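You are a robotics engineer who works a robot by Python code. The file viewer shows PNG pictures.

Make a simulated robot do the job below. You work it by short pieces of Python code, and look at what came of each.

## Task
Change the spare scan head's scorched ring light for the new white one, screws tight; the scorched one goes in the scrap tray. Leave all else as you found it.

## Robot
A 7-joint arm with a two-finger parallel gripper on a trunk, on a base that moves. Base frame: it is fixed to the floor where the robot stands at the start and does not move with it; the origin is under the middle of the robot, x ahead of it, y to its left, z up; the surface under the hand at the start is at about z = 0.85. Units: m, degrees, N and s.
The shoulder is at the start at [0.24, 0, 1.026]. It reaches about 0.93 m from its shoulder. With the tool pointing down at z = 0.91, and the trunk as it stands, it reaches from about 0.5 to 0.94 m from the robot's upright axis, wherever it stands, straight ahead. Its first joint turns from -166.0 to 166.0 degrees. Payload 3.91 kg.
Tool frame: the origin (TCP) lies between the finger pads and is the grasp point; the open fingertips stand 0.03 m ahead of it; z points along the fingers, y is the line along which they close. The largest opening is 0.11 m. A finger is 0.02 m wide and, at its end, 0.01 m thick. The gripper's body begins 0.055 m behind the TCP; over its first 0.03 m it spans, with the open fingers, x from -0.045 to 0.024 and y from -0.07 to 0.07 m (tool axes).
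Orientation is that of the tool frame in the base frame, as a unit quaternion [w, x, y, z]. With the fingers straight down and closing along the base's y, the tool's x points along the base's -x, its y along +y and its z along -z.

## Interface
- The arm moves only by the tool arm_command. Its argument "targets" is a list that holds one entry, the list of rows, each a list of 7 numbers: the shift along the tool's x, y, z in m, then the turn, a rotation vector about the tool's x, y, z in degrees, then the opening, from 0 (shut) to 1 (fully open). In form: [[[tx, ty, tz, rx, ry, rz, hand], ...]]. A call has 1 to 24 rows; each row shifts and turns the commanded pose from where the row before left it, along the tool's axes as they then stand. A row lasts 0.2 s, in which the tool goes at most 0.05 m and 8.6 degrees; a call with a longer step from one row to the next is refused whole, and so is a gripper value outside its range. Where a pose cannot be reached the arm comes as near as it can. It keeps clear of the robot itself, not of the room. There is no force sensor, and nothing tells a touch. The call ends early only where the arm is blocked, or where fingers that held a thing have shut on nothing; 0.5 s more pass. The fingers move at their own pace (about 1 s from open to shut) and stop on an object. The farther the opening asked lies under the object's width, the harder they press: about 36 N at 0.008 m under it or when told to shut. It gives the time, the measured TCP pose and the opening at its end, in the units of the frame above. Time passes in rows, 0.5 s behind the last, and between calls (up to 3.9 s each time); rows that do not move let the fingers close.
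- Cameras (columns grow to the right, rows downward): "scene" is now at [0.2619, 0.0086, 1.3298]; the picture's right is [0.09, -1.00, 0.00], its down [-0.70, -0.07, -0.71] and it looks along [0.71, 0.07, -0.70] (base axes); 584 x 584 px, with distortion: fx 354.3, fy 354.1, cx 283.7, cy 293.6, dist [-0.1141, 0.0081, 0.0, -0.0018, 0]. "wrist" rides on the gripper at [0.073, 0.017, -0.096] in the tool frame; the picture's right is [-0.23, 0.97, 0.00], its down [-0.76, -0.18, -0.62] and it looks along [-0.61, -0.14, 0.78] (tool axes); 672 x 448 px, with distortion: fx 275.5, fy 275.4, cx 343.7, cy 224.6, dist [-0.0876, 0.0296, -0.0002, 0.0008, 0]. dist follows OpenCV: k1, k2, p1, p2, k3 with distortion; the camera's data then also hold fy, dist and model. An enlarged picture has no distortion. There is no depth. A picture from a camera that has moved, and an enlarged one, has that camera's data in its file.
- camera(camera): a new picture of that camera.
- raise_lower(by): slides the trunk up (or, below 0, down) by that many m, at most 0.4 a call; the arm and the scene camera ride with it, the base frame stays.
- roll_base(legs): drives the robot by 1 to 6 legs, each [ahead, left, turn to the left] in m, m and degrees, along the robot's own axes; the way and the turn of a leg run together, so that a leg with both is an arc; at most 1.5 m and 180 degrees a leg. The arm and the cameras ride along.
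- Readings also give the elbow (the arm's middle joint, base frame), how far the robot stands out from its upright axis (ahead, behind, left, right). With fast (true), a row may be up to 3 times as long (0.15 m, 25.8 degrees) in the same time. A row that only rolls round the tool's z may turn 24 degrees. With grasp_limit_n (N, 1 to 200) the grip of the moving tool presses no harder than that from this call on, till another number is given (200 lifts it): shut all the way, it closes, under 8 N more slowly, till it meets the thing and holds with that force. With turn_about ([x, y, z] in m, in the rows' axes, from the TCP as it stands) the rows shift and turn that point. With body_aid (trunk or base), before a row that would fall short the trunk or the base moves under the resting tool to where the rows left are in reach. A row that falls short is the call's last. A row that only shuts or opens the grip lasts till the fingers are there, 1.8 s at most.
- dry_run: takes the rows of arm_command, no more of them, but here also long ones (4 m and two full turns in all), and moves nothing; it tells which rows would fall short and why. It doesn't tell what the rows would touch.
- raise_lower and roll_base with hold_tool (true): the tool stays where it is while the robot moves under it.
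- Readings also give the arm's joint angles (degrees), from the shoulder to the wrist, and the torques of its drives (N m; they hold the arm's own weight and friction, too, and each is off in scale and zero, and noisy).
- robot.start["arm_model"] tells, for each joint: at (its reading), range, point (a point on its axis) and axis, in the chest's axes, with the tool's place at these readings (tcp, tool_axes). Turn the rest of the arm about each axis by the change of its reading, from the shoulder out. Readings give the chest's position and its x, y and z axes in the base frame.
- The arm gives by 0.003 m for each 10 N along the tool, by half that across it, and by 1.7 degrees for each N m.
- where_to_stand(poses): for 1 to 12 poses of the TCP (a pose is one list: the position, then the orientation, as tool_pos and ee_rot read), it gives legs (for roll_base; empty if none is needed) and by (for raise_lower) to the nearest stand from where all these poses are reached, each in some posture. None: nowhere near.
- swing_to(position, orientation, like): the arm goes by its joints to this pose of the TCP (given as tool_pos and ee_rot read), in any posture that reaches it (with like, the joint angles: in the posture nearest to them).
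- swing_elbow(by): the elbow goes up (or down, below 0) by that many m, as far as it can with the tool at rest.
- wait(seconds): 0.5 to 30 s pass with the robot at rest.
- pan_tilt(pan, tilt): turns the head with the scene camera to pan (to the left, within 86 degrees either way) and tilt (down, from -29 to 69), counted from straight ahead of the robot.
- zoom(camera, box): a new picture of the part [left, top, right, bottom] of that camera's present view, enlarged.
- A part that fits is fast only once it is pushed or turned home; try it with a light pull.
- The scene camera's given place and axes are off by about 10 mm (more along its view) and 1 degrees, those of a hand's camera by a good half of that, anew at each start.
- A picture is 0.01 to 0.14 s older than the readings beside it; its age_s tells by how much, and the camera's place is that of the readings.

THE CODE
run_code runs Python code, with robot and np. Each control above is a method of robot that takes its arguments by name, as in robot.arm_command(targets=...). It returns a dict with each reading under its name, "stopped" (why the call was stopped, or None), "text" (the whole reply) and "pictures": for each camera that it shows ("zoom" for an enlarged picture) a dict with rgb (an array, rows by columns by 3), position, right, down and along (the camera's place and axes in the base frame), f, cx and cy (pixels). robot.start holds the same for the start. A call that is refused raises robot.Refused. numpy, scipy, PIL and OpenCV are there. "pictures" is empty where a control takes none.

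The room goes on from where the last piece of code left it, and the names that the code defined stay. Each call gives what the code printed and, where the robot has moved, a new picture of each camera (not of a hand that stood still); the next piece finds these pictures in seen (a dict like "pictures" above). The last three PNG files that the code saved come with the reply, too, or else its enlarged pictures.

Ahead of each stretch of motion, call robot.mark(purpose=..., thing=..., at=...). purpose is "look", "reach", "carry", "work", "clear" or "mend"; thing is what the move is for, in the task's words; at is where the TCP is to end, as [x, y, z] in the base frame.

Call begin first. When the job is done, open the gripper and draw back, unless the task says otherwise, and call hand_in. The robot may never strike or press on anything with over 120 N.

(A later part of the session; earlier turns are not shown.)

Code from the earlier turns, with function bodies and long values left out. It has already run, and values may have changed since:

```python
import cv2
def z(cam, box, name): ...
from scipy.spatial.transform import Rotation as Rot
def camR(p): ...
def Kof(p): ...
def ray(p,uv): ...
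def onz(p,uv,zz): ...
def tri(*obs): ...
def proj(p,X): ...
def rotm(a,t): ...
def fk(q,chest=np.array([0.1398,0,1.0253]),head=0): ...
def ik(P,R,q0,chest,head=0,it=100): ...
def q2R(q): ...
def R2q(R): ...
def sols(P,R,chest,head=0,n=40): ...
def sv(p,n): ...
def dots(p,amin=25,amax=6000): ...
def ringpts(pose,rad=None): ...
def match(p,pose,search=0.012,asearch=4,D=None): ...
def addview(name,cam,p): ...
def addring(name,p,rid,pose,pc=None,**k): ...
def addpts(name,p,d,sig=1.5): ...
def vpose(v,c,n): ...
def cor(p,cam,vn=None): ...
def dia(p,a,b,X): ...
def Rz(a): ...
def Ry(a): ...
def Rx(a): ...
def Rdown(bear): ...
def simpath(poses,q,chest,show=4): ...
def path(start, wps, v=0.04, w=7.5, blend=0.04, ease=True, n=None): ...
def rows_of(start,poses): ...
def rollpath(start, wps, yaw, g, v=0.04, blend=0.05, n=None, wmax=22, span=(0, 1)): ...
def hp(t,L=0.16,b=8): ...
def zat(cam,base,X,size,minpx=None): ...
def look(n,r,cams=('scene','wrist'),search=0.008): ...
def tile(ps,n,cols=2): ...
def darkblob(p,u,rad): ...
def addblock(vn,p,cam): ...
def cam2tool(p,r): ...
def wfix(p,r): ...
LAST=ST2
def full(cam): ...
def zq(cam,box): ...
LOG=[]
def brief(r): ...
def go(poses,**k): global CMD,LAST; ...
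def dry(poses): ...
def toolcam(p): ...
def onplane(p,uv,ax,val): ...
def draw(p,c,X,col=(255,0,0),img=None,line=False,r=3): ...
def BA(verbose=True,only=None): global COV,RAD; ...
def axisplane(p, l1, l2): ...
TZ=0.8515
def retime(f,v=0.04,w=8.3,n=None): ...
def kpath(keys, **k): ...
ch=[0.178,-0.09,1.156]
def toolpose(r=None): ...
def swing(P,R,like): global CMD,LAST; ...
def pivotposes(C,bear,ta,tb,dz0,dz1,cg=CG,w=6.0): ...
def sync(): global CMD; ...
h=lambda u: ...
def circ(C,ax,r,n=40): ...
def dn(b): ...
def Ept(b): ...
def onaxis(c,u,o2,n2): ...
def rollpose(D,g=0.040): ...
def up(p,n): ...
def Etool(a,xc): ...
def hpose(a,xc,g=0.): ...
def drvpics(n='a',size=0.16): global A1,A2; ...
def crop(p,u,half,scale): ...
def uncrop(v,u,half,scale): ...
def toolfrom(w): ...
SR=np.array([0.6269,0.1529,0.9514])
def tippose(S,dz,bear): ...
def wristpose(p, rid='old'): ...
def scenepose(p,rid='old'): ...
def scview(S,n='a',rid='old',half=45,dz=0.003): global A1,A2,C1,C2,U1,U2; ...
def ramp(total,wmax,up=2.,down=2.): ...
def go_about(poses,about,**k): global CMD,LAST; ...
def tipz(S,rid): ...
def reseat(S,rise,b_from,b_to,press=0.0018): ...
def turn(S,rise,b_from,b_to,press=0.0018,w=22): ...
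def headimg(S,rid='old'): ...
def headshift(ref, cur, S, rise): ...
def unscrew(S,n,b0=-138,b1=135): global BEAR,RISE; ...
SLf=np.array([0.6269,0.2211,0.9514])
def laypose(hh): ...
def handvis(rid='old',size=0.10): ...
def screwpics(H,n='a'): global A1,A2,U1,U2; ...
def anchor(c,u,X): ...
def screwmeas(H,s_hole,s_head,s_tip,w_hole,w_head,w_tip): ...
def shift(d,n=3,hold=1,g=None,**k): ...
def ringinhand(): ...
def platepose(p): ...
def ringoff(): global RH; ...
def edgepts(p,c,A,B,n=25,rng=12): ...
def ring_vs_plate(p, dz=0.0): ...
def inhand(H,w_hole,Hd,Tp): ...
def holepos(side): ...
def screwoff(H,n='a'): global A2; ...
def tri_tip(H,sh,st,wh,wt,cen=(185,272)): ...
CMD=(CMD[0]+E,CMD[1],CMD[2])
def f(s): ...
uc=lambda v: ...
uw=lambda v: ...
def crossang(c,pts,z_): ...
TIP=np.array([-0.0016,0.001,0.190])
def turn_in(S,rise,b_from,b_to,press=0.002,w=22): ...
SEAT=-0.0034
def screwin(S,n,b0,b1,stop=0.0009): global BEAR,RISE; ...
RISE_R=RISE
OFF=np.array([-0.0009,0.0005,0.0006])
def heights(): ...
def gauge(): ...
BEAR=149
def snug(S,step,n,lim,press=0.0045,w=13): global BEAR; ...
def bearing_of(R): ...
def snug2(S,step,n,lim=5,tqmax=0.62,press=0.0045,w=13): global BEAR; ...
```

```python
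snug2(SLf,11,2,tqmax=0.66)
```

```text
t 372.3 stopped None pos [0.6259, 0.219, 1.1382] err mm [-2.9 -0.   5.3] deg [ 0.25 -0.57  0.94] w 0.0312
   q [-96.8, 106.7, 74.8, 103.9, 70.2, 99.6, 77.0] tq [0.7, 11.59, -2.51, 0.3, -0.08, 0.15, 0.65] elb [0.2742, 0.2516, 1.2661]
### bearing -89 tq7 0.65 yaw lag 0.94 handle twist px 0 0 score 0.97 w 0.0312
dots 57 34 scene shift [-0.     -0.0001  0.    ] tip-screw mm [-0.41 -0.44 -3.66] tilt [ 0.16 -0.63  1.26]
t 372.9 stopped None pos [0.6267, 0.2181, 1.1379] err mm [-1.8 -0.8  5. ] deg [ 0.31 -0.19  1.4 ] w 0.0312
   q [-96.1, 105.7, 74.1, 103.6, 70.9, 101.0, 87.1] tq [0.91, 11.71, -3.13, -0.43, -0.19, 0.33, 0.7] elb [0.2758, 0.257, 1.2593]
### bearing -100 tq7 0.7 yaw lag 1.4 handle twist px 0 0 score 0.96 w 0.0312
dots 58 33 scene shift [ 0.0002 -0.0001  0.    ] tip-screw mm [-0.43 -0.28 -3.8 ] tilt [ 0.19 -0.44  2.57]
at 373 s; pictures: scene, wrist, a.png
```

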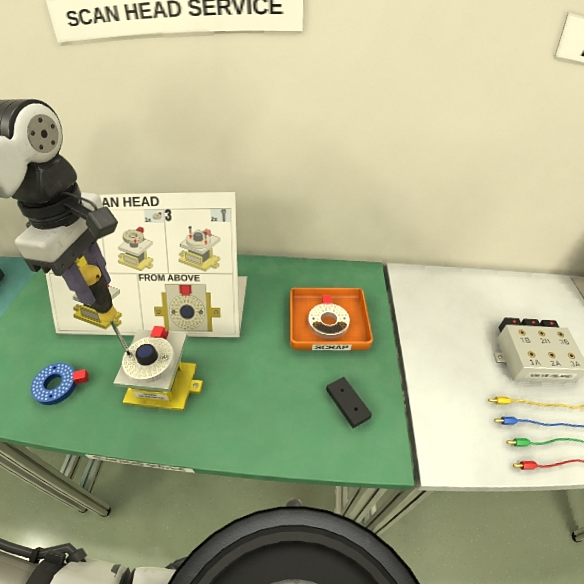

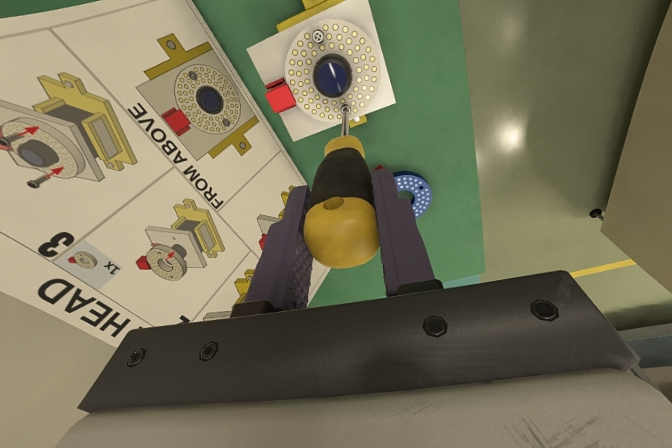

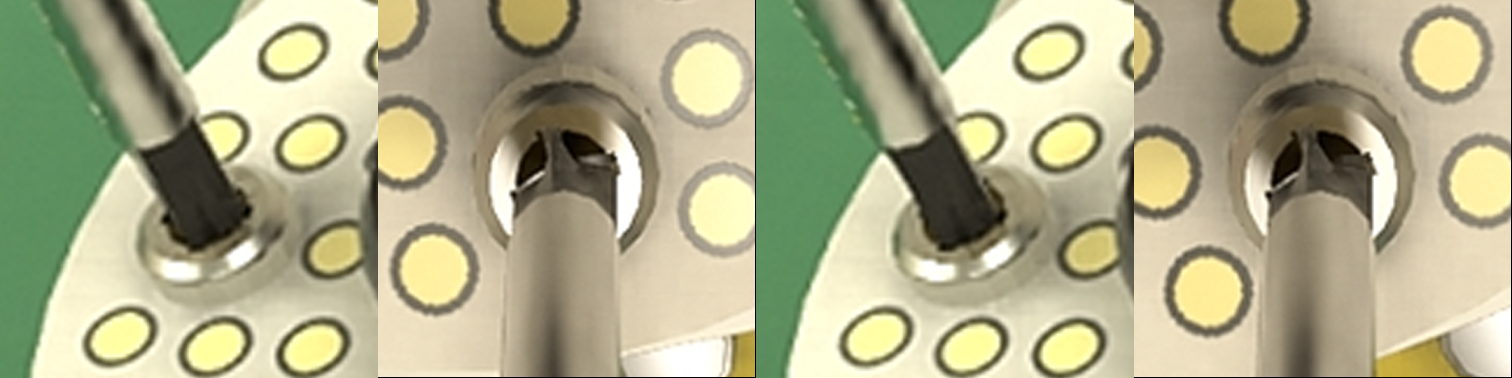

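```python
robot.mark(purpose='reach',thing='right screw of the new ring light, with the screwdriver',at=[float(x) for x in tippose(SR,SEAT+RISE_R,132)[0]])
ps=[tippose(SLf,SEAT-0.001,-98),tippose(SLf,0.001,-97),tippose(SLf,0.009,-97)]
us=ramp(229,23);N=len(us);print(N)
sm=lambda x:(lambda t:t*t*(3-2*t))(np.clip(x,0,1))
for i,u in enumerate(us):
    s=(i+1)/N
    a=sm((s-0.15)/0.68)
    dz=0.009+0.017*sm(s/0.25)-0.016*sm((s-0.75)/0.25)
    ps.append(tippose(SLf+(SR-SLf)*a,dz,-97+229*u));print(round(a*68,1),round(dz*1e3,1),round(-97+229*u))
z=SEAT+RISE_R
ps2=[tippose(SR,z+0.008,132),tippose(SR,z+0.0045,132),tippose(SR,z+0.001,132),tippose(SR,z-0.0016,132)]
go(ps+ps2,fast=True);BEAR=132;RISE=RISE_R
print('seat err',LAST['tool_pos'][2]-CMD[0][2]-OFF[2])
tile(scview(SR,None,rid='on'),'a',2)
```

```text
11
0.0 14.1 -86
0.4 22.9 -63
5.8 26.0 -40
15.9 26.0 -17
28.7 26.0 6
42.2 26.0 29
54.6 26.0 52
63.8 26.0 75
67.9 23.1 98
68.0 14.8 121
68.0 10.0 132
t 376.6 stopped None pos [0.6239, 0.1511, 1.1397] err mm [-2.1 -1.8  2.9] deg [ 0.38 -0.55 -0.52] w 0.0312
   q [-96.3, 110.4, 73.9, 112.4, 65.4, 95.8, -151.9] tq [0.17, 11.17, -3.57, -0.93, -0.04, 0.16, -0.02] elb [0.2777, 0.2442, 1.2883]
seat err 0.002274272708466963
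dots 52 35 scene shift [ 0.0002 -0.0001  0.    ] tip-screw mm [ 0.38  0.32 -2.56] tilt [ 0.46 -0.5  -0.46]
at 377 s; pictures: scene, wrist, a.png
```

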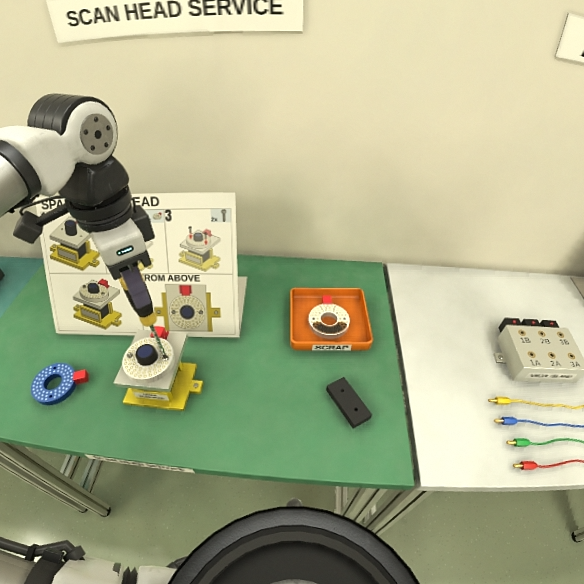

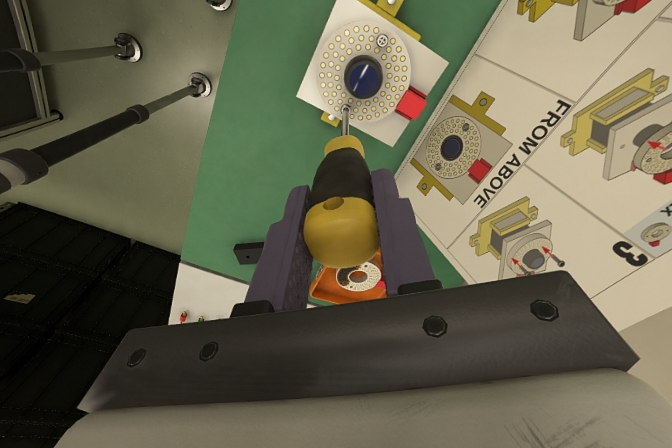

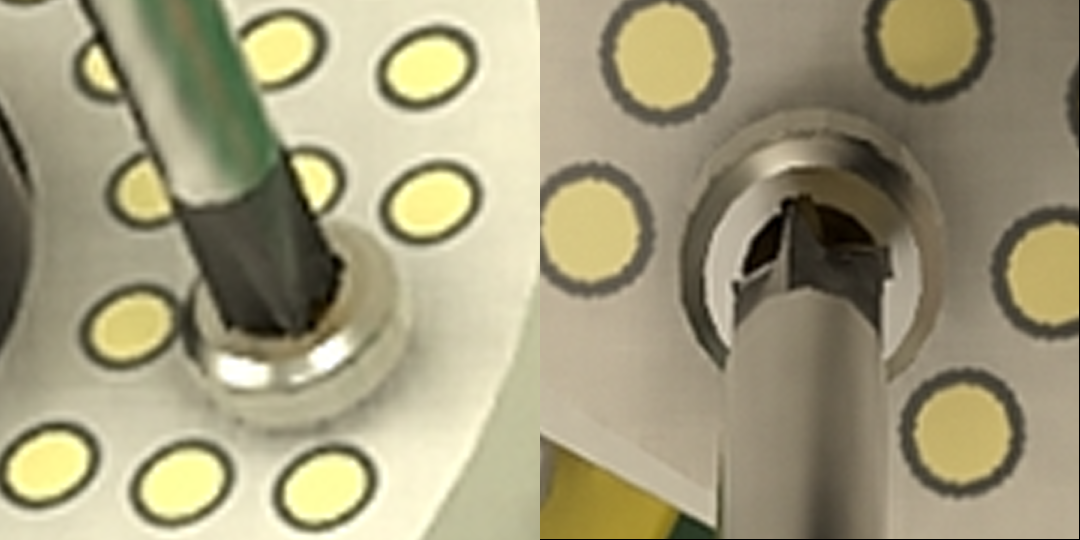

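```python
robot.mark(purpose='work',thing='right screw of the new ring light: screw in and tighten',at=[float(x) for x in tippose(SR,SEAT-0.002,-142)[0]])
ref=headimg(SR,'on')
turn_in(SR,RISE,132,-142,press=0.0018);BEAR=-142
gauge()
cur=headimg(SR,'on');dz,ds,sc=headshift(ref,cur,SR,RISE);print(dz,ds,sc)
heights()
tile(scview(SR,None,rid='on'),'a',2)
```

```text
t 379.8 stopped None pos [0.625, 0.1503, 1.1378] err mm [-2.2 -0.3  1.9] deg [ 0.55 -0.18  0.07] w 0.0312
   q [-93.5, 104.2, 70.3, 112.2, 69.4, 102.1, 118.7] tq [-0.16, 11.57, -3.73, -0.61, -0.22, -0.17, 0.04] elb [0.2943, 0.2546, 1.2543]
### bearing -142 tq7 0.04 yaw lag 0.07 handle twist px -1 0 score 0.97 w 0.0312
-0.0007713042806628768 -6.792572649529336e-05 0.9758502244949341
left [[-0.22, -0.14, 0.69], [0.07, -0.13, 0.98]]
right [[0.42, -0.05, 0.83], [0.49, -0.07, 0.82]]
dots 53 31 scene shift [ 0.0002 -0.0001  0.    ] tip-screw mm [-0.23  0.25 -3.28] tilt [ 0.57 -0.19  0.23]
at 380 s; pictures: scene, wrist, a.png
```

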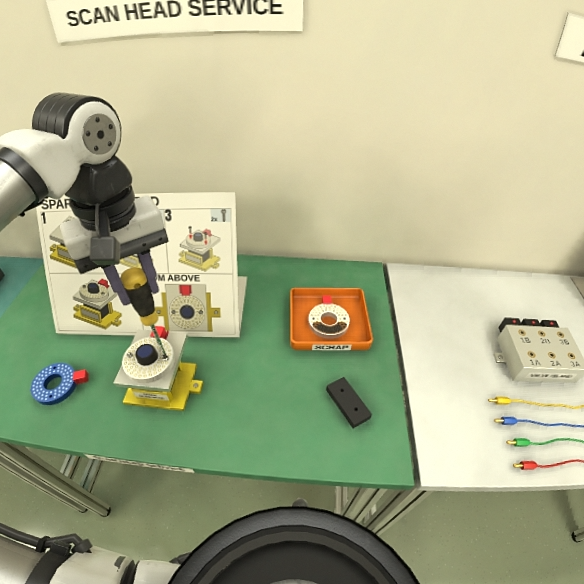

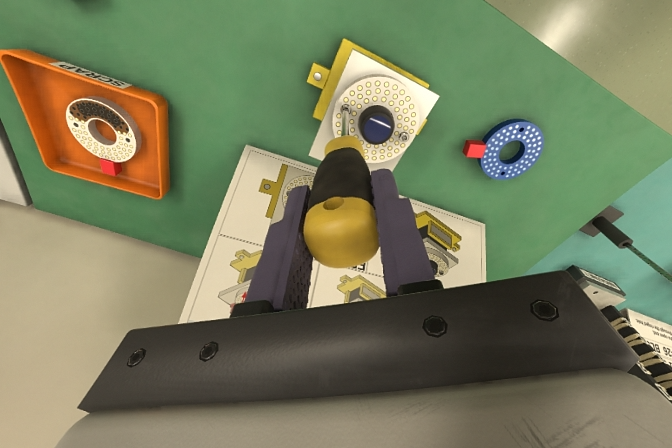

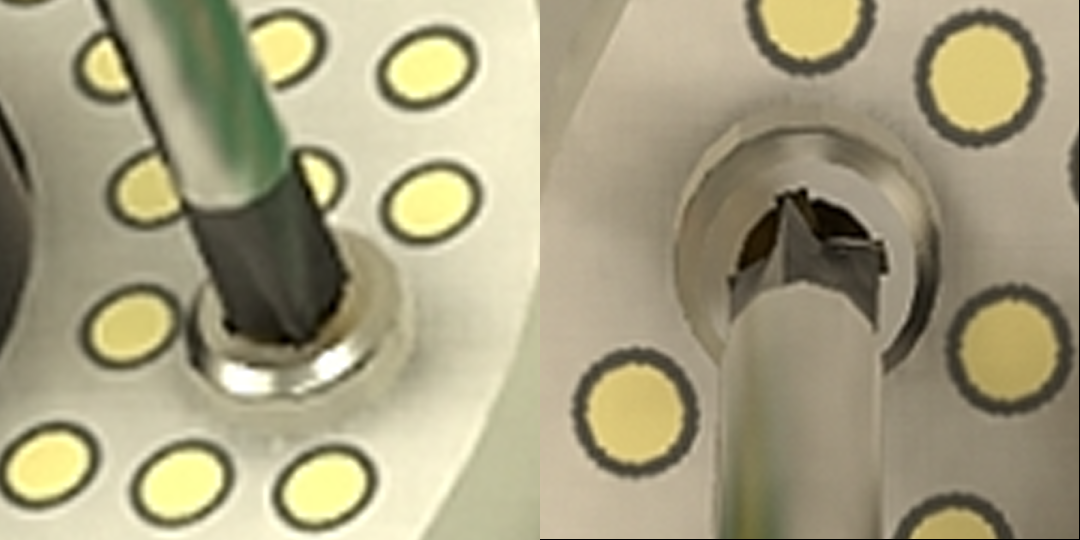

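```python
RISE=0.00028
reseat(SR,RISE,-142,132,press=0.0016);BEAR=132
e=LAST['tool_pos'][2]-CMD[0][2]-OFF[2];print('seat err',e)
assert e<0.0036
turn_in(SR,RISE,132,-40,press=0.003);BEAR=-40
gauge();heights()
tile(scview(SR,None,rid='on'),'a',2)
```

```text
t 383.8 stopped None pos [0.6235, 0.1519, 1.1381] err mm [-2.5 -1.   2. ] deg [ 0.38 -0.55 -0.67] w 0.0312
   q [-96.5, 111.9, 74.9, 112.3, 64.5, 94.4, -151.2] tq [0.71, 10.92, -3.46, -1.31, -0.11, -0.03, 0.01] elb [0.2739, 0.2387, 1.2975]
seat err 0.001419999999999911
t 386.0 stopped None pos [0.6261, 0.1517, 1.1368] err mm [-3.6 -0.4  2.6] deg [ 0.21 -0.44 -0.24] w 0.0312
   q [-93.9, 105.5, 71.2, 111.9, 68.7, 100.6, 17.7] tq [0.9, 12.41, -2.46, -0.97, 0.03, -0.01, -0.05] elb [0.2915, 0.255, 1.2609]
### bearing -40 tq7 -0.05 yaw lag -0.24 handle twist px -1 0 score 0.9 w 0.0312
left [[-0.29, -0.12, 0.69], [-0.0, -0.1, 0.97]]
right [[-0.03, -0.04, 0.84], [0.08, -0.02, 0.82]]
dots 52 35 scene shift [ 0.0002 -0.0003  0.    ] tip-screw mm [-0.26 -0.43 -3.89] tilt [ 0.29 -0.59  0.08]
at 386 s; pictures: scene, wrist, a.png
```

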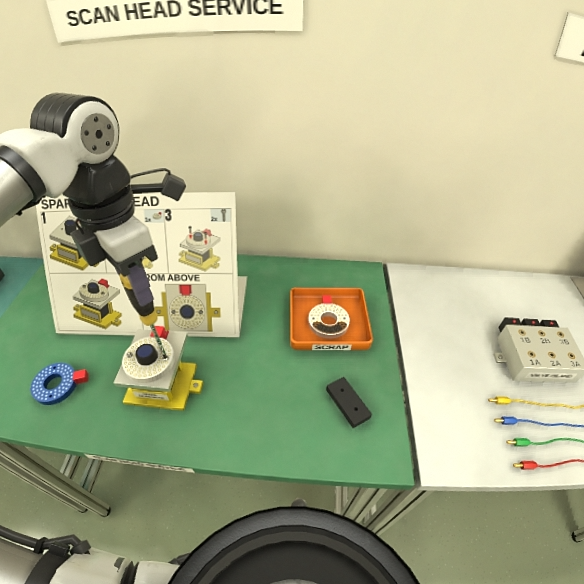

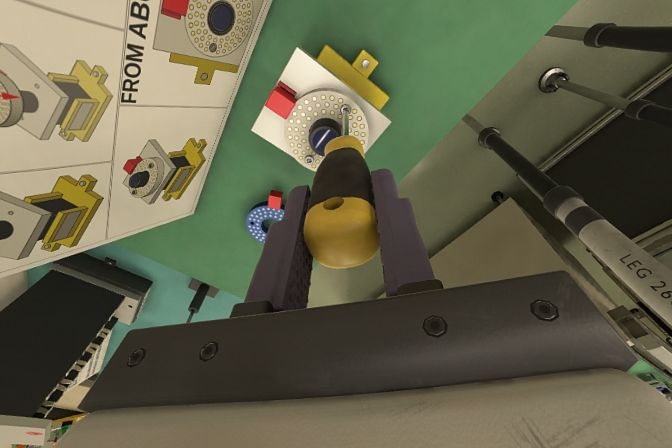

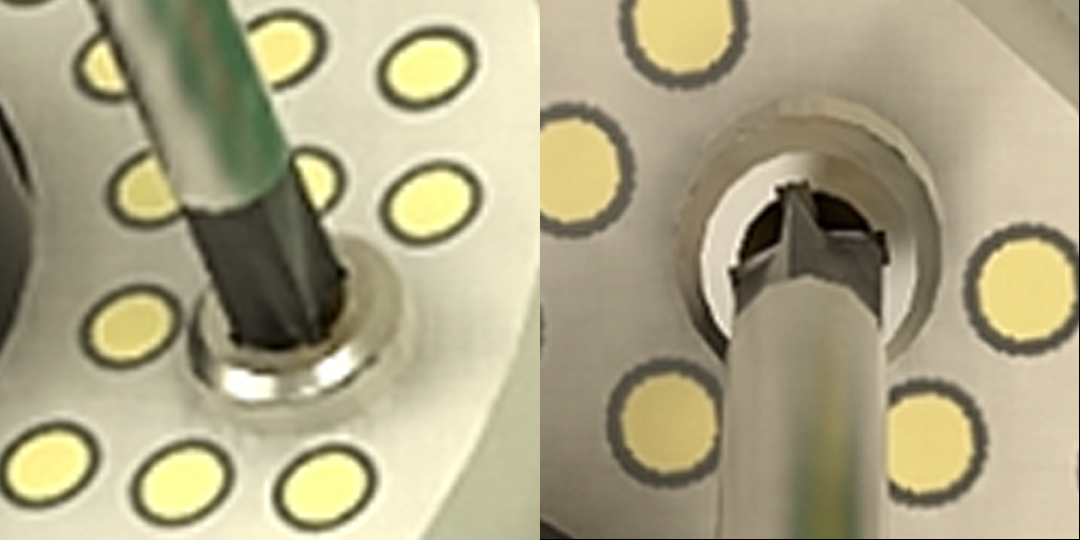

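```python
snug2(SR,48,1,press=0.0048,w=16)
```

```text
t 387.3 stopped None pos [0.6256, 0.1517, 1.1367] err mm [-3.3  0.9  4.1] deg [ 0.09 -0.4   0.75] w 0.0312
   q [-94.2, 106.0, 71.6, 111.8, 68.2, 100.0, 65.1] tq [0.74, 11.26, -1.87, 0.02, -0.11, 0.18, 0.46] elb [0.2888, 0.2535, 1.2615]
### bearing -88 tq7 0.46 yaw lag 0.75 handle twist px -1 0 score 0.94 w 0.0312
dots 52 34 scene shift [ 0.0001 -0.0002  0.    ] tip-screw mm [-0.46 -0.07 -3.54] tilt [ 0.06 -0.4   0.79]
at 387 s; pictures: scene, wrist, a.png
```

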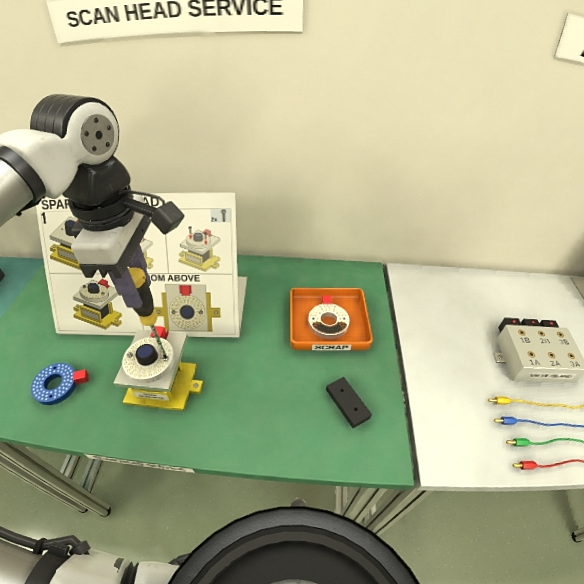

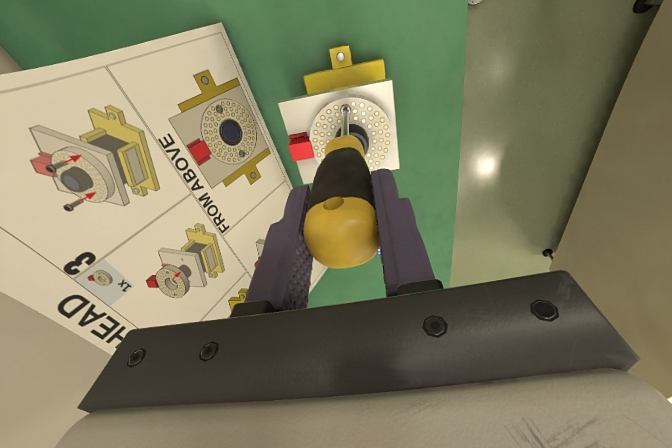

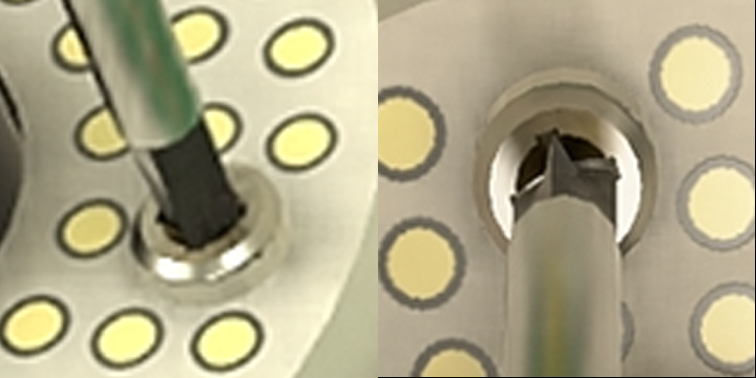

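```python
snug2(SR,22,1,press=0.0048,w=11)
heights()
```

```text
t 388.0 stopped None pos [0.626, 0.1497, 1.1377] err mm [-2.2 -0.9  5.1] deg [ 0.45 -0.24  1.2 ] w 0.0312
   q [-94.2, 106.7, 72.0, 112.2, 68.0, 99.5, 86.3] tq [1.16, 11.14, -1.88, -0.11, -0.35, 0.06, 0.74] elb [0.2898, 0.2512, 1.2692]
### bearing -110 tq7 0.74 yaw lag 1.2 handle twist px -1 0 score 0.98 w 0.0312
dots 52 33 scene shift [0.0002 0.0001 0.    ] tip-screw mm [-0.37  0.17 -3.85] tilt [ 0.44 -0.29  1.46]
left [[-0.22, -0.14, 0.7], [0.07, -0.13, 0.97]]
right [[0.01, -0.11, 0.85], [0.04, -0.06, 0.83]]
at 388 s; pictures: scene, wrist, a.png
```

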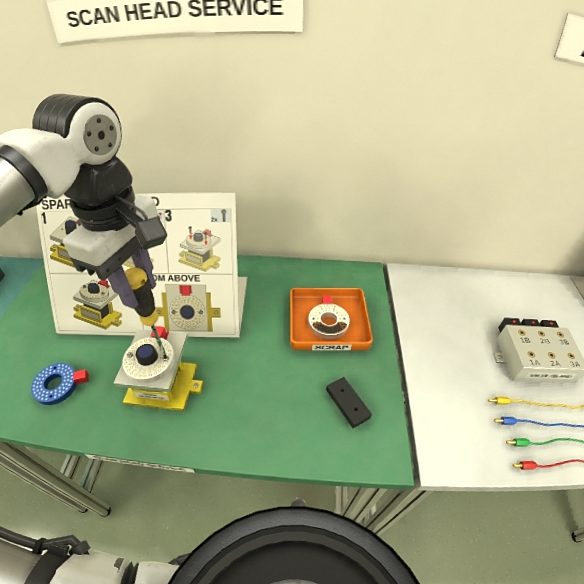

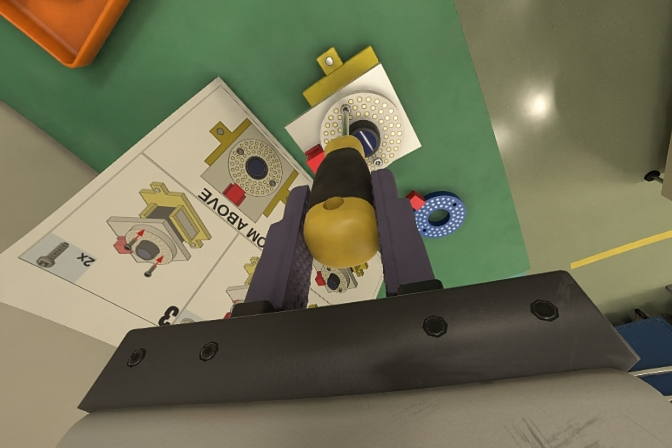

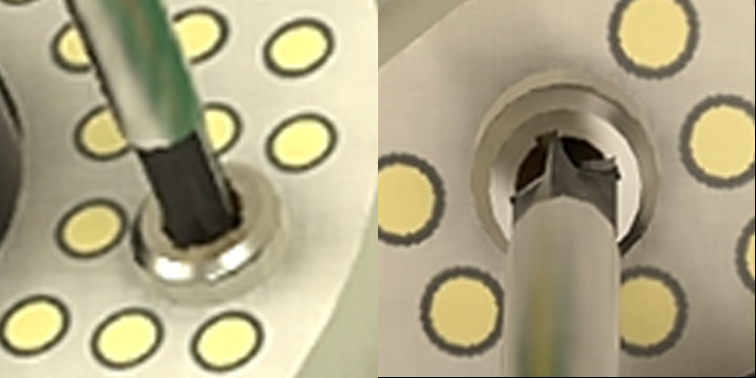

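```python
for i,(c,r) in list(enumerate(LOG))[:14]+list(enumerate(LOG))[47:52]+list(enumerate(LOG))[93:101]:
    print(i,r['clock'],r['tool_pos'],np.round(q2R(r['ee_rot'])[:,2],2),r['width'],r['joint angles'],r['elbow'],r['chest position'])
print(robot.start['arm_model'])
```

```text
0 8.9 [0.7903, -0.1413, 1.0602] [ 0.  0. -1.] 0.0711 [-44.9, 108.4, 89.9, 98.2, 71.8, 87.5, -52.9] [0.5473, 0.1267, 1.2674] [0.1783, -0.0898, 1.156]
1 12.0 [0.9557, -0.0351, 0.9483] [ 0. -0. -1.] 0.0589 [-29.4, 97.7, 106.6, 51.8, 73.7, 81.9, -107.1] [0.6092, 0.058, 1.1935] [0.1784, -0.09, 1.156]
2 14.1 [0.953, -0.0363, 0.8838] [ 0.  0. -1.] 0.0323 [-29.0, 92.7, 109.0, 51.6, 75.9, 76.8, -109.7] [0.6074, 0.0529, 1.1598] [0.1783, -0.0899, 1.156]
3 19.5 [0.7244, -0.1905, 1.0701] [ 0.21 -0.64 -0.74] 0.0323 [-64.2, 86.2, 77.1, 122.3, 75.8, 62.0, 15.1] [0.4664, 0.2189, 1.1411] [0.1784, -0.0899, 1.1561]
4 23.4 [0.6991, -0.1968, 1.0208] [ 0.   -1.    0.07] 0.0246 [-70.0, 83.0, 108.4, 113.1, -5.2, 47.1, 113.5] [0.4329, 0.2326, 1.1] [0.1795, -0.09, 1.1555]
5 27.4 [0.6984, -0.2409, 1.0065] [ 0.   -0.82 -0.57] 0.0366 [-56.0, 116.0, 112.2, 120.2, 2.8, 29.1, 92.8] [0.4923, 0.1649, 1.299] [0.1799, -0.0902, 1.1551]
6 30.2 [0.6999, -0.2281, 0.9741] [ 0.01 -0.37 -0.93] 0.0408 [-45.1, 124.0, 111.6, 119.5, 50.0, 38.9, 40.2] [0.5178, 0.101, 1.3488] [0.1792, -0.09, 1.1556]
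7 32.4 [0.6993, -0.2092, 0.9619] [ 0.01 -0.02 -1.  ] 0.0312 [-37.5, 122.4, 110.6, 117.4, 67.0, 58.2, 22.3] [0.547, 0.0722, 1.3358] [0.179, -0.0898, 1.1555]
8 34.7 [0.6984, -0.214, 0.9692] [ 0.01 -0.54 -0.84] 0.0316 [-58.0, 96.7, 96.1, 120.4, 69.0, 52.8, 35.2] [0.4972, 0.1942, 1.1949] [0.1788, -0.0894, 1.156]
9 38.3 [0.5256, -0.2364, 0.881] [ 0.   -0.92 -0.4 ] 0.031 [-89.5, 69.6, 124.0, 139.5, 73.3, 36.5, 63.4] [0.3111, 0.2413, 1.0111] [0.1791, -0.0896, 1.1559]
10 40.8 [0.5265, -0.1932, 0.8748] [ 0.   -0.89 -0.46] 0.0422 [-94.4, 73.3, 122.7, 138.9, 69.1, 41.3, 68.4] [0.2839, 0.2512, 1.0317] [0.1792, -0.0897, 1.1559]
11 44.3 [0.6603, -0.2183, 1.0446] [ 0.  0. -1.] 0.0319 [-44.6, 109.5, 85.3, 121.7, 71.1, 83.7, 13.3] [0.5462, 0.1209, 1.2787] [0.1792, -0.0896, 1.1562]
12 47.3 [0.6597, -0.2896, 1.0308] [ 0.01  0.02 -1.  ] 0.0312 [-31.7, 109.7, 89.7, 116.9, 72.8, 82.5, 6.0] [0.5843, 0.0556, 1.2794] [0.1793, -0.0896, 1.1564]
13 51.8 [0.6248, 0.1515, 1.1663] [-0. -0. -1.] 0.0312 [-93.0, 106.0, 67.7, 109.2, 66.8, 104.8, 147.6] [0.2957, 0.2524, 1.2673] [0.1791, -0.0898, 1.1556]
47 166.7 [0.6237, 0.2214, 1.1432] [ 0.  0. -1.] 0.0312 [-98.0, 111.6, 77.9, 103.2, 66.2, 96.1, -153.9] [0.2684, 0.2451, 1.2954] [0.1788, -0.0903, 1.1556]
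48 171.4 [0.6723, -0.1605, 1.0785] [ 0.02 -0.11 -0.99] 0.0312 [-53.5, 94.3, 71.6, 121.8, 75.4, 97.1, 9.1] [0.5176, 0.1766, 1.1923] [0.1794, -0.0892, 1.1547]
49 175.8 [0.5284, -0.1938, 0.8764] [ 0.01 -0.9  -0.44] 0.0312 [-111.0, 48.5, 120.0, 138.2, 83.7, 68.5, 61.2] [0.2166, 0.1624, 0.9032] [0.1784, -0.0893, 1.156]
50 176.7 [0.5293, -0.1934, 0.8749] [ 0.01 -0.89 -0.45] 0.046 [-110.5, 48.7, 119.9, 138.4, 84.6, 68.6, 60.4] [0.2152, 0.1641, 0.9039] [0.1784, -0.0895, 1.1559]
51 179.9 [0.6275, 0.1553, 1.0129] [ 0. -0. -1.] 0.025 [-93.8, 90.3, 80.3, 118.1, 85.1, 98.4, 65.3] [0.2893, 0.2697, 1.1625] [0.1803, -0.0899, 1.1538]
93 261.5 [0.6293, 0.152, 1.014] [ 0.01  0.   -1.  ] 0.0456 [-94.3, 93.4, 81.9, 118.5, 83.4, 95.3, 64.9] [0.2906, 0.273, 1.1812] [0.1784, -0.0902, 1.1551]
94 265.0 [0.5318, -0.1889, 0.9037] [-0.01 -0.89 -0.45] 0.0456 [-103.3, 56.9, 114.3, 140.2, 77.8, 62.2, 58.8] [0.2436, 0.203, 0.9476] [0.1783, -0.0903, 1.1552]
95 267.1 [0.531, -0.1934, 0.8746] [-0.01 -0.89 -0.45] 0.0326 [-104.4, 55.6, 119.1, 137.8, 80.4, 61.2, 62.1] [0.2368, 0.1949, 0.9376] [0.1783, -0.0903, 1.1548]
96 269.8 [0.6611, -0.2182, 1.0422] [-0. -0. -1.] 0.0324 [-43.6, 99.6, 80.5, 121.7, 76.8, 92.7, 10.5] [0.5606, 0.1298, 1.2174] [0.1783, -0.0904, 1.1549]
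97 272.9 [0.6615, -0.2943, 1.0308] [ 0.01  0.02 -1.  ] 0.0312 [-30.3, 100.8, 84.3, 116.1, 78.3, 91.4, 3.4] [0.6032, 0.0553, 1.227] [0.1784, -0.0901, 1.1548]
98 277.4 [0.6267, 0.1538, 1.1722] [ 0.    0.01 -1.  ] 0.0312 [-94.8, 111.5, 70.6, 108.5, 63.3, 100.3, -155.4] [0.2855, 0.2431, 1.2997] [0.1782, -0.0904, 1.1549]
99 278.9 [0.6247, 0.1519, 1.1445] [-0.  0. -1.] 0.0312 [-95.2, 109.5, 72.7, 111.4, 65.6, 98.2, -153.9] [0.2824, 0.2492, 1.2867] [0.1783, -0.0902, 1.1549]
100 279.8 [0.6237, 0.1525, 1.1434] [ 0.01  0.01 -1.  ] 0.0312 [-95.3, 109.3, 72.8, 111.8, 65.9, 97.8, -154.1] [0.2813, 0.2479, 1.2833] [0.1779, -0.0905, 1.1551]
{'at': [-46.64, 106.9, 53.95, 120.8, 55.19, 109.55, 94.13], 'range': [[-164.0, 164.0], [-66.0, 124.0], [-147.0, 147.0], [2.0, 147.0], [-164.0, 164.0], [-115.0, 115.0], [-172.0, 172.0]], 'point': [[0.1, 0.0, 0.1], [0.1, 0.0, 0.0], [0.1709, 0.0751, 0.0314], [0.3531, 0.2265, 0.1245], [0.3893, 0.127, 0.182], [0.4059, -0.103, 0.264], [0.4059, -0.1031, 0.194]], 'axis': [[0.0, 0.0, -1.0], [0.7271, -0.6865, 0.0], [0.6569, 0.6957, 0.2906], [0.5892, -0.2332, -0.7736], [0.0677, -0.9398, 0.3348], [0.9974, 0.0719, 0.0], [0.0001, -0.0002, -1.0]], 'slides': [False, False, False, False, False, False, False], 'tcp': [0.4059, -0.1031, 0.059], 'tool_axes': [[-1.0, 0.0001, -0.0001], [0.0001, 1.0, -0.0002], [0.0001, -0.0002, -1.0]]}
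at 388 s; pictures: none, as the robot has not moved
```

```python
PV=np.array([-0.0015,0,0.015]);LR=np.linalg.norm(TIP-PV);print(LR)
TP=np.array([0.947,-0.213,TZ+0.0005])
th0=30.
Rt=Rdown(-90)@Ry(th0);print(Rt.round(2))
def tipkey(T,b,t):
    R=Rdown(b)@Ry(t);return list(np.array(T)-R@TIP)+[b,t,0.]
lift=[tippose(SR,SEAT-0.001,-108),tippose(SR,0.002,-107),tippose(SR,0.014,-107)]
keys=[[0]+list(lift[-1][0])+[-107,0,0.],[0.09]+tipkey((0.630,0.143,0.992),-105,0),[0.42]+tipkey((0.735,-0.045,0.985),-95,10),[0.75]+tipkey((0.885,-0.185,0.935),-90,26),[0.9]+tipkey((0.941,-0.211,0.888),-90,30),[1]+tipkey(TP+[0,0,0.004],-90,30)]
trav=kpath(keys,v=0.042,w=7.5);print(len(trav))
def piv(th):
    # driver tilt th about the tip, wrist kept clear of the card
    Pv=TP+LR*np.array([0,np.sin(np.radians(th)),np.cos(np.radians(th))]);Pv[0]=(TP-Rt@TIP+Rt@PV)[0]
    wy0=TP[1]+(LR+0.22)*np.sin(np.radians(th0));wy=wy0+(TP[1]+LR*np.sin(np.radians(85))-wy0)*(th-th0)/(85-th0)
    ph=np.degrees(np.arcsin((wy-Pv[1])/0.22));R=Rdown(-90)@Ry(ph)
    return (Pv-R@PV,R,0.),ph
for th in (30,40,50,60,70,80,84,85): print(th,piv(th)[0][0].round(4),round(piv(th)[1],1))
# clearance model
card=np.array([[0.756+(0.90-0.756)*u,y,0.8515+(1.117-0.8515)*u] for u in np.linspace(0,1,30) for y in np.linspace(0.053,0.4,36)]+[[0.94+(0.90-0.94)*u,y,0.8515+(1.117-0.8515)*u] for u in np.linspace(0,1,30) for y in np.linspace(0.06,0.4,36)])
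def clear(p):
    P,R=p[:2];c=(card-P)@R
    box=lambda lo,hi:np.linalg.norm(np.maximum(0,np.maximum(np.array(lo)-c,c-np.array(hi))),axis=1).min()
    return np.round([box((-0.016,-0.016,0),(0.016,0.016,0.19)),box((-0.05,-0.075,-0.14),(0.11,0.075,-0.055)),np.linalg.norm(c-[0,0,-0.205],axis=1).min()],3)
for p in trav: print((p[0]+p[1]@TIP).round(3),clear(p))
for th in (40,50,60,70,85): print(th,clear(piv(th)[0]))
```

```text
0.17500288569049366
[[ 0.   -1.    0.  ]
 [-0.87 -0.   -0.5 ]
 [ 0.5   0.   -0.87]]
14
30 [ 0.948  -0.1193  1.0173] 30.0
40 [ 0.948  -0.0964  1.0006] 21.5
50 [ 0.948  -0.0766  0.9794] 14.5
60 [ 0.948  -0.0607  0.9546] 8.7
70 [ 0.948  -0.0489  0.9269] 4.2
80 [ 0.948  -0.0419  0.8974] 1.1
84 [ 0.948  -0.0404  0.8853] 0.2
85 [ 0.948  -0.0402  0.8823] 0.0
[0.628 0.15  0.981] [0.156 0.215 0.375]
[0.638 0.123 0.992] [0.153 0.213 0.375]
[0.658 0.081 0.99 ] [0.135 0.194 0.358]
[0.681 0.039 0.989] [0.114 0.174 0.341]
[ 0.705 -0.003  0.987] [0.102 0.153 0.323]
[ 0.733 -0.043  0.985] [0.107 0.132 0.305]
[ 0.765 -0.08   0.98 ] [0.124 0.11  0.283]
[ 0.799 -0.115  0.971] [0.131 0.093 0.257]
[ 0.833 -0.147  0.958] [0.129 0.087 0.229]
[ 0.867 -0.174  0.944] [0.136 0.087 0.201]
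[ 0.901 -0.194  0.926] [0.147 0.083 0.174]
[ 0.932 -0.207  0.902] [0.16  0.072 0.149]
[ 0.945 -0.212  0.873] [0.166 0.061 0.129]
[ 0.947 -0.213  0.856] [0.166 0.059 0.118]
40 [0.142 0.052 0.115]
50 [0.122 0.046 0.11 ]
60 [0.105 0.043 0.104]
70 [0.093 0.042 0.1  ]
85 [0.084 0.048 0.109]
at 388 s; pictures: none, as the robot has not moved
```

```python
dry(lift+trav+[piv(t)[0] for t in (30,45,60,75,84)])
simpath([p[:2] for p in lift+trav+[piv(t)[0] for t in (30,45,60,75,84)]],np.array(LAST['joint angles']),ch,2)
```

```text
every row is in reach
0 [-94. 107.  72. 111.  68.  99.  86.] 0.0 [[0.289, 0.253, 1.269], [0.628, 0.151, 1.341]]
2 [-94. 108.  71. 110.  66. 101.  85.] 0.0 [[0.29, 0.25, 1.278], [0.628, 0.151, 1.36]]
4 [-90. 111.  69. 108.  62. 101.  79.] 0.0 [[0.308, 0.241, 1.299], [0.64, 0.125, 1.387]]
6 [-80. 113.  73. 105.  58.  97.  67.] 0.0 [[0.369, 0.225, 1.308], [0.686, 0.069, 1.382]]
8 [-68. 113.  77.  98.  56.  94.  59.] 0.0 [[0.433, 0.2, 1.306], [0.74, 0.023, 1.375]]
10 [-57. 110.  82.  88.  56.  89.  57.] 0.0 [[0.493, 0.172, 1.283], [0.804, -0.001, 1.349]]
12 [-46. 104.  85.  75.  57.  86.  59.] 0.0 [[0.545, 0.138, 1.245], [0.869, -0.012, 1.304]]
14 [-36.  98.  87.  57.  58.  85.  68.] 0.0 [[0.589, 0.089, 1.205], [0.933, -0.014, 1.246]]
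16 [-33.  94.  89.  53.  59.  82.  71.] 0.0 [[0.599, 0.076, 1.18], [0.948, -0.017, 1.199]]
18 [-33.  95.  95.  54.  66.  83.  70.] 0.0 [[0.599, 0.073, 1.187], [0.948, -0.023, 1.186]]
20 [-31.  94. 105.  54.  76.  79.  69.] 0.0 [[0.605, 0.065, 1.171], [0.948, -0.036, 1.117]]
21 [-30.  92. 107.  53.  78.  78.  68.] 0.0 [[0.607, 0.06, 1.159], [0.948, -0.04, 1.09]]
at 388 s; pictures: scene, wrist
```

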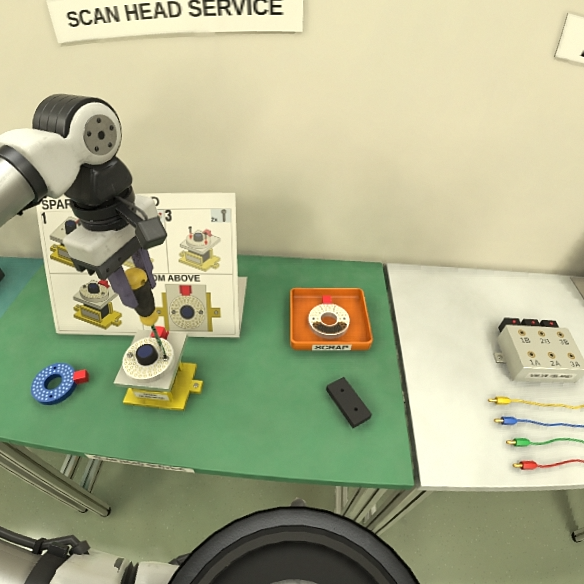

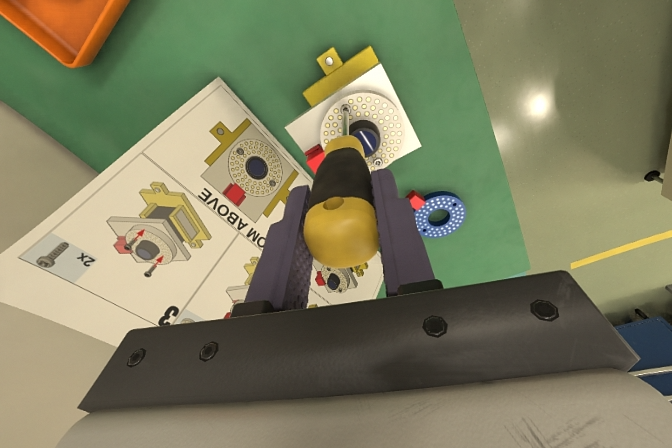

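```python
robot.mark(purpose='carry',thing='screwdriver, back to its place',at=[float(x) for x in piv(84.3)[0][0]])
go(lift+trav)
drvpics('a',0.22)
print(ring_vs_plate(zq('scene',[100,308,197,405])))
heights()
```

```text
t 391.9 stopped None pos [0.9433, -0.1224, 1.0183] err mm [-4.7 -3.  -3. ] deg [ 0.   -0.17 -0.63] w 0.0312
   q [-33.7, 91.5, 85.5, 55.6, 63.5, 83.5, 69.2] tq [0.49, 22.78, -7.54, -0.09, -0.46, -0.36, -0.09] elb [0.5996, 0.0801, 1.166]
dots 37 ring from near edge, left edge (mm), yaw [ 50.67 -49.19   0.24] edge yaw 0.07
[ 50.6741 -49.1855   0.2448]
left [[0.03, -0.06, 0.98], [0.28, -0.09, 0.71]]
right [[-1.7, 5.5, 0.25], [-1.61, 5.43, 0.26]]
at 392 s; pictures: scene, wrist, a.png
```

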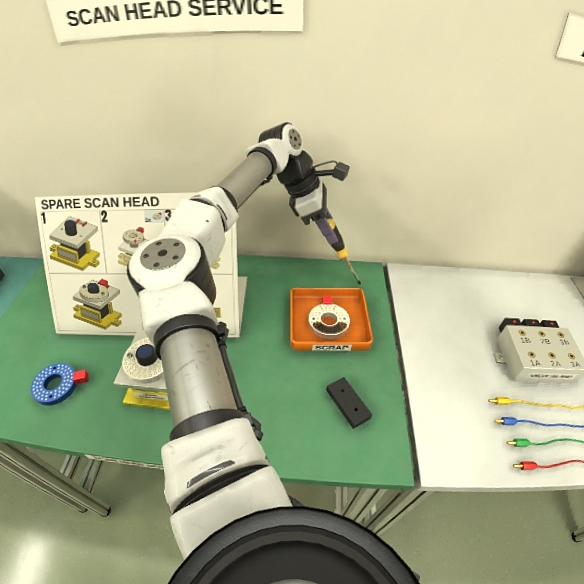

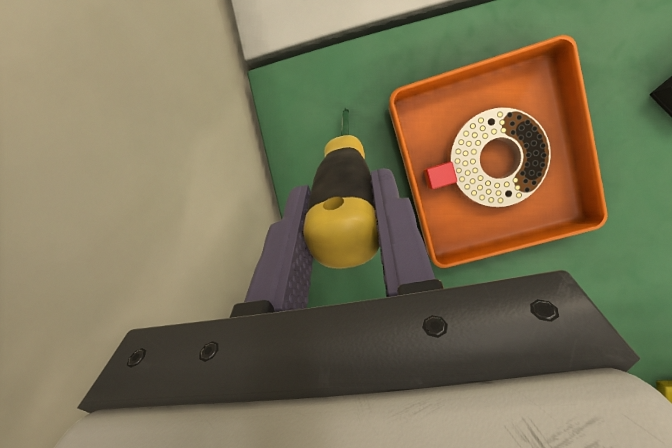

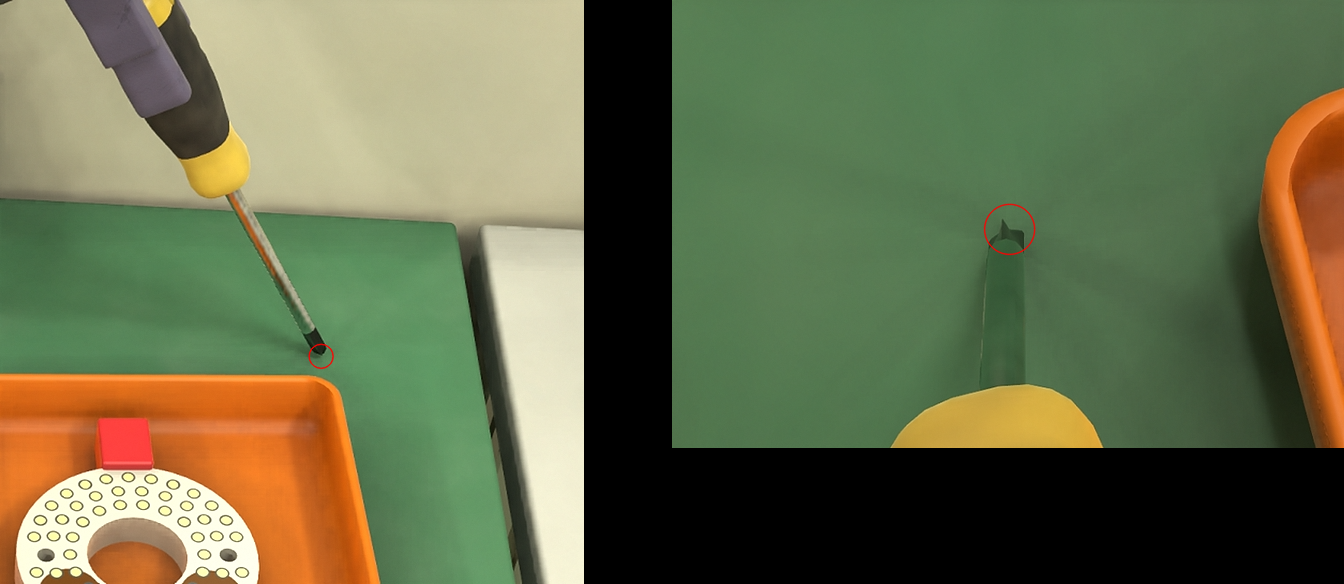

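```python
CO=np.array([0.002,0.0025,0.002])
pv=lambda t:(lambda p:(p[0]+CO,p[1],0.))(piv(t)[0])
go([pv(30)]+[pv(t) for t in (31.5,34,37.5,41.5,45.5,49.5,53,55)])
def drv_now(n='a'):
    P,R=toolpose();b=full('scene');Pv=P+R@PV
    A1=zat('scene',b,(Pv+TP)/2,0.26);A2=zq('wrist',[200,20,500,300])
    tile([draw(A1,cor(A1,'scene'),[Pv,TP],r=8),A2['rgb']],n);return A1,A2
_=drv_now()
```

```text
t 394.1 stopped None pos [0.9471, -0.0683, 0.9701] err mm [-2.9 -2.7  0.7] deg [-1.07  0.26 -0.68] w 0.0312
   q [-32.7, 93.5, 94.1, 54.3, 73.0, 84.5, 69.9] tq [0.7, 20.62, -4.27, 0.1, 0.43, -0.3, -0.14] elb [0.6022, 0.0716, 1.1772]
at 394 s; pictures: scene, wrist, a.png
```

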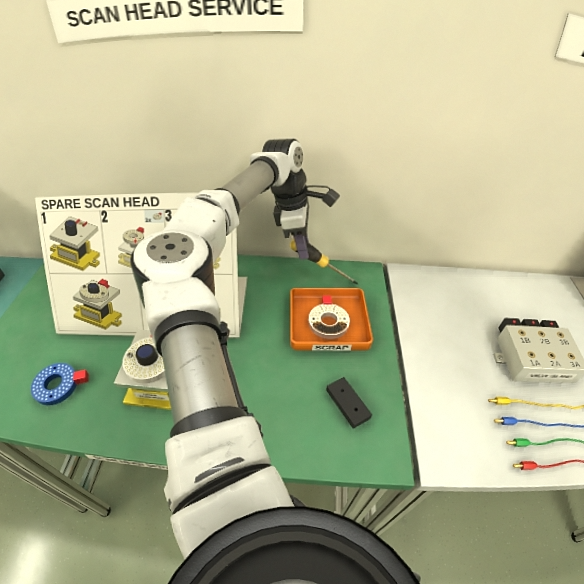

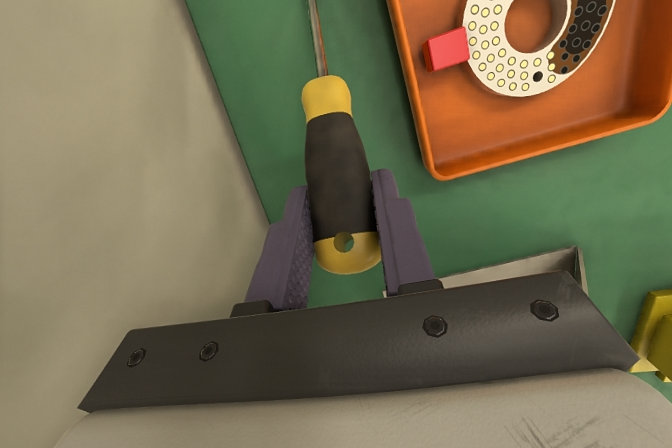

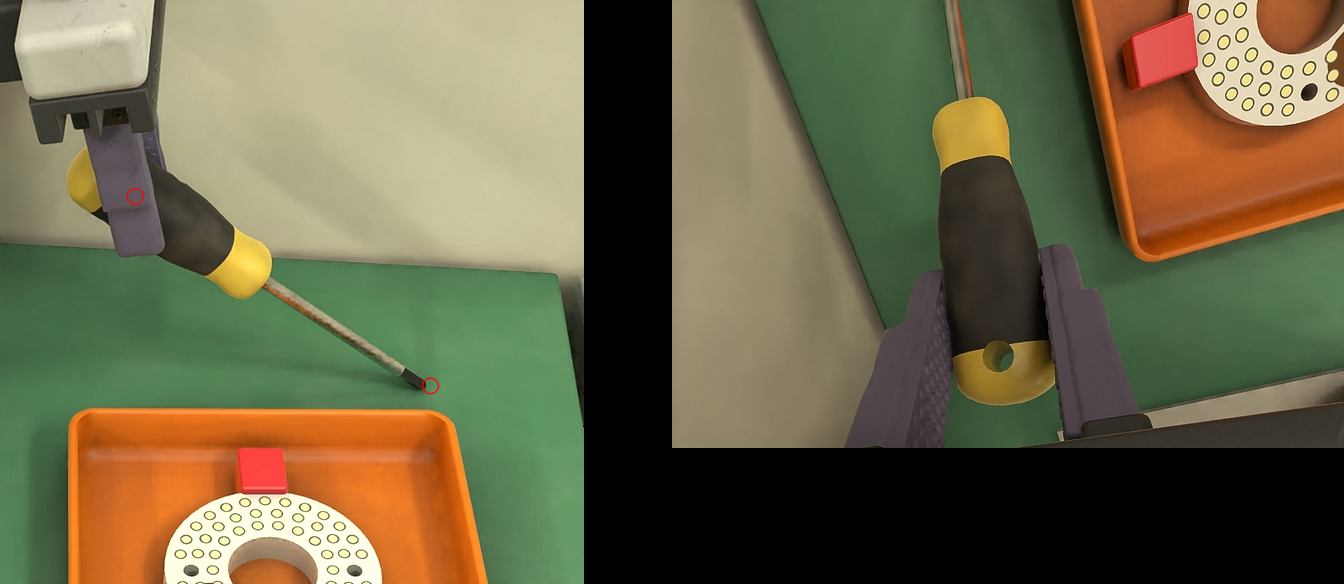

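```python
go([pv(t) for t in (57,61,66,71,75.5,79.5,82.5,84.2,85)])
_=drv_now()
```

```text
t 396.1 stopped None pos [0.9468, -0.0394, 0.8848] err mm [-3.2 -1.7  0.5] deg [-1.13 -0.65 -0.32] w 0.0312
   q [-31.8, 90.0, 102.3, 55.2, 82.0, 78.9, 67.5] tq [0.28, 19.85, -4.25, -1.06, 0.77, 0.51, 0.12] elb [0.604, 0.0692, 1.1503]
at 396 s; pictures: scene, wrist, a.png
```

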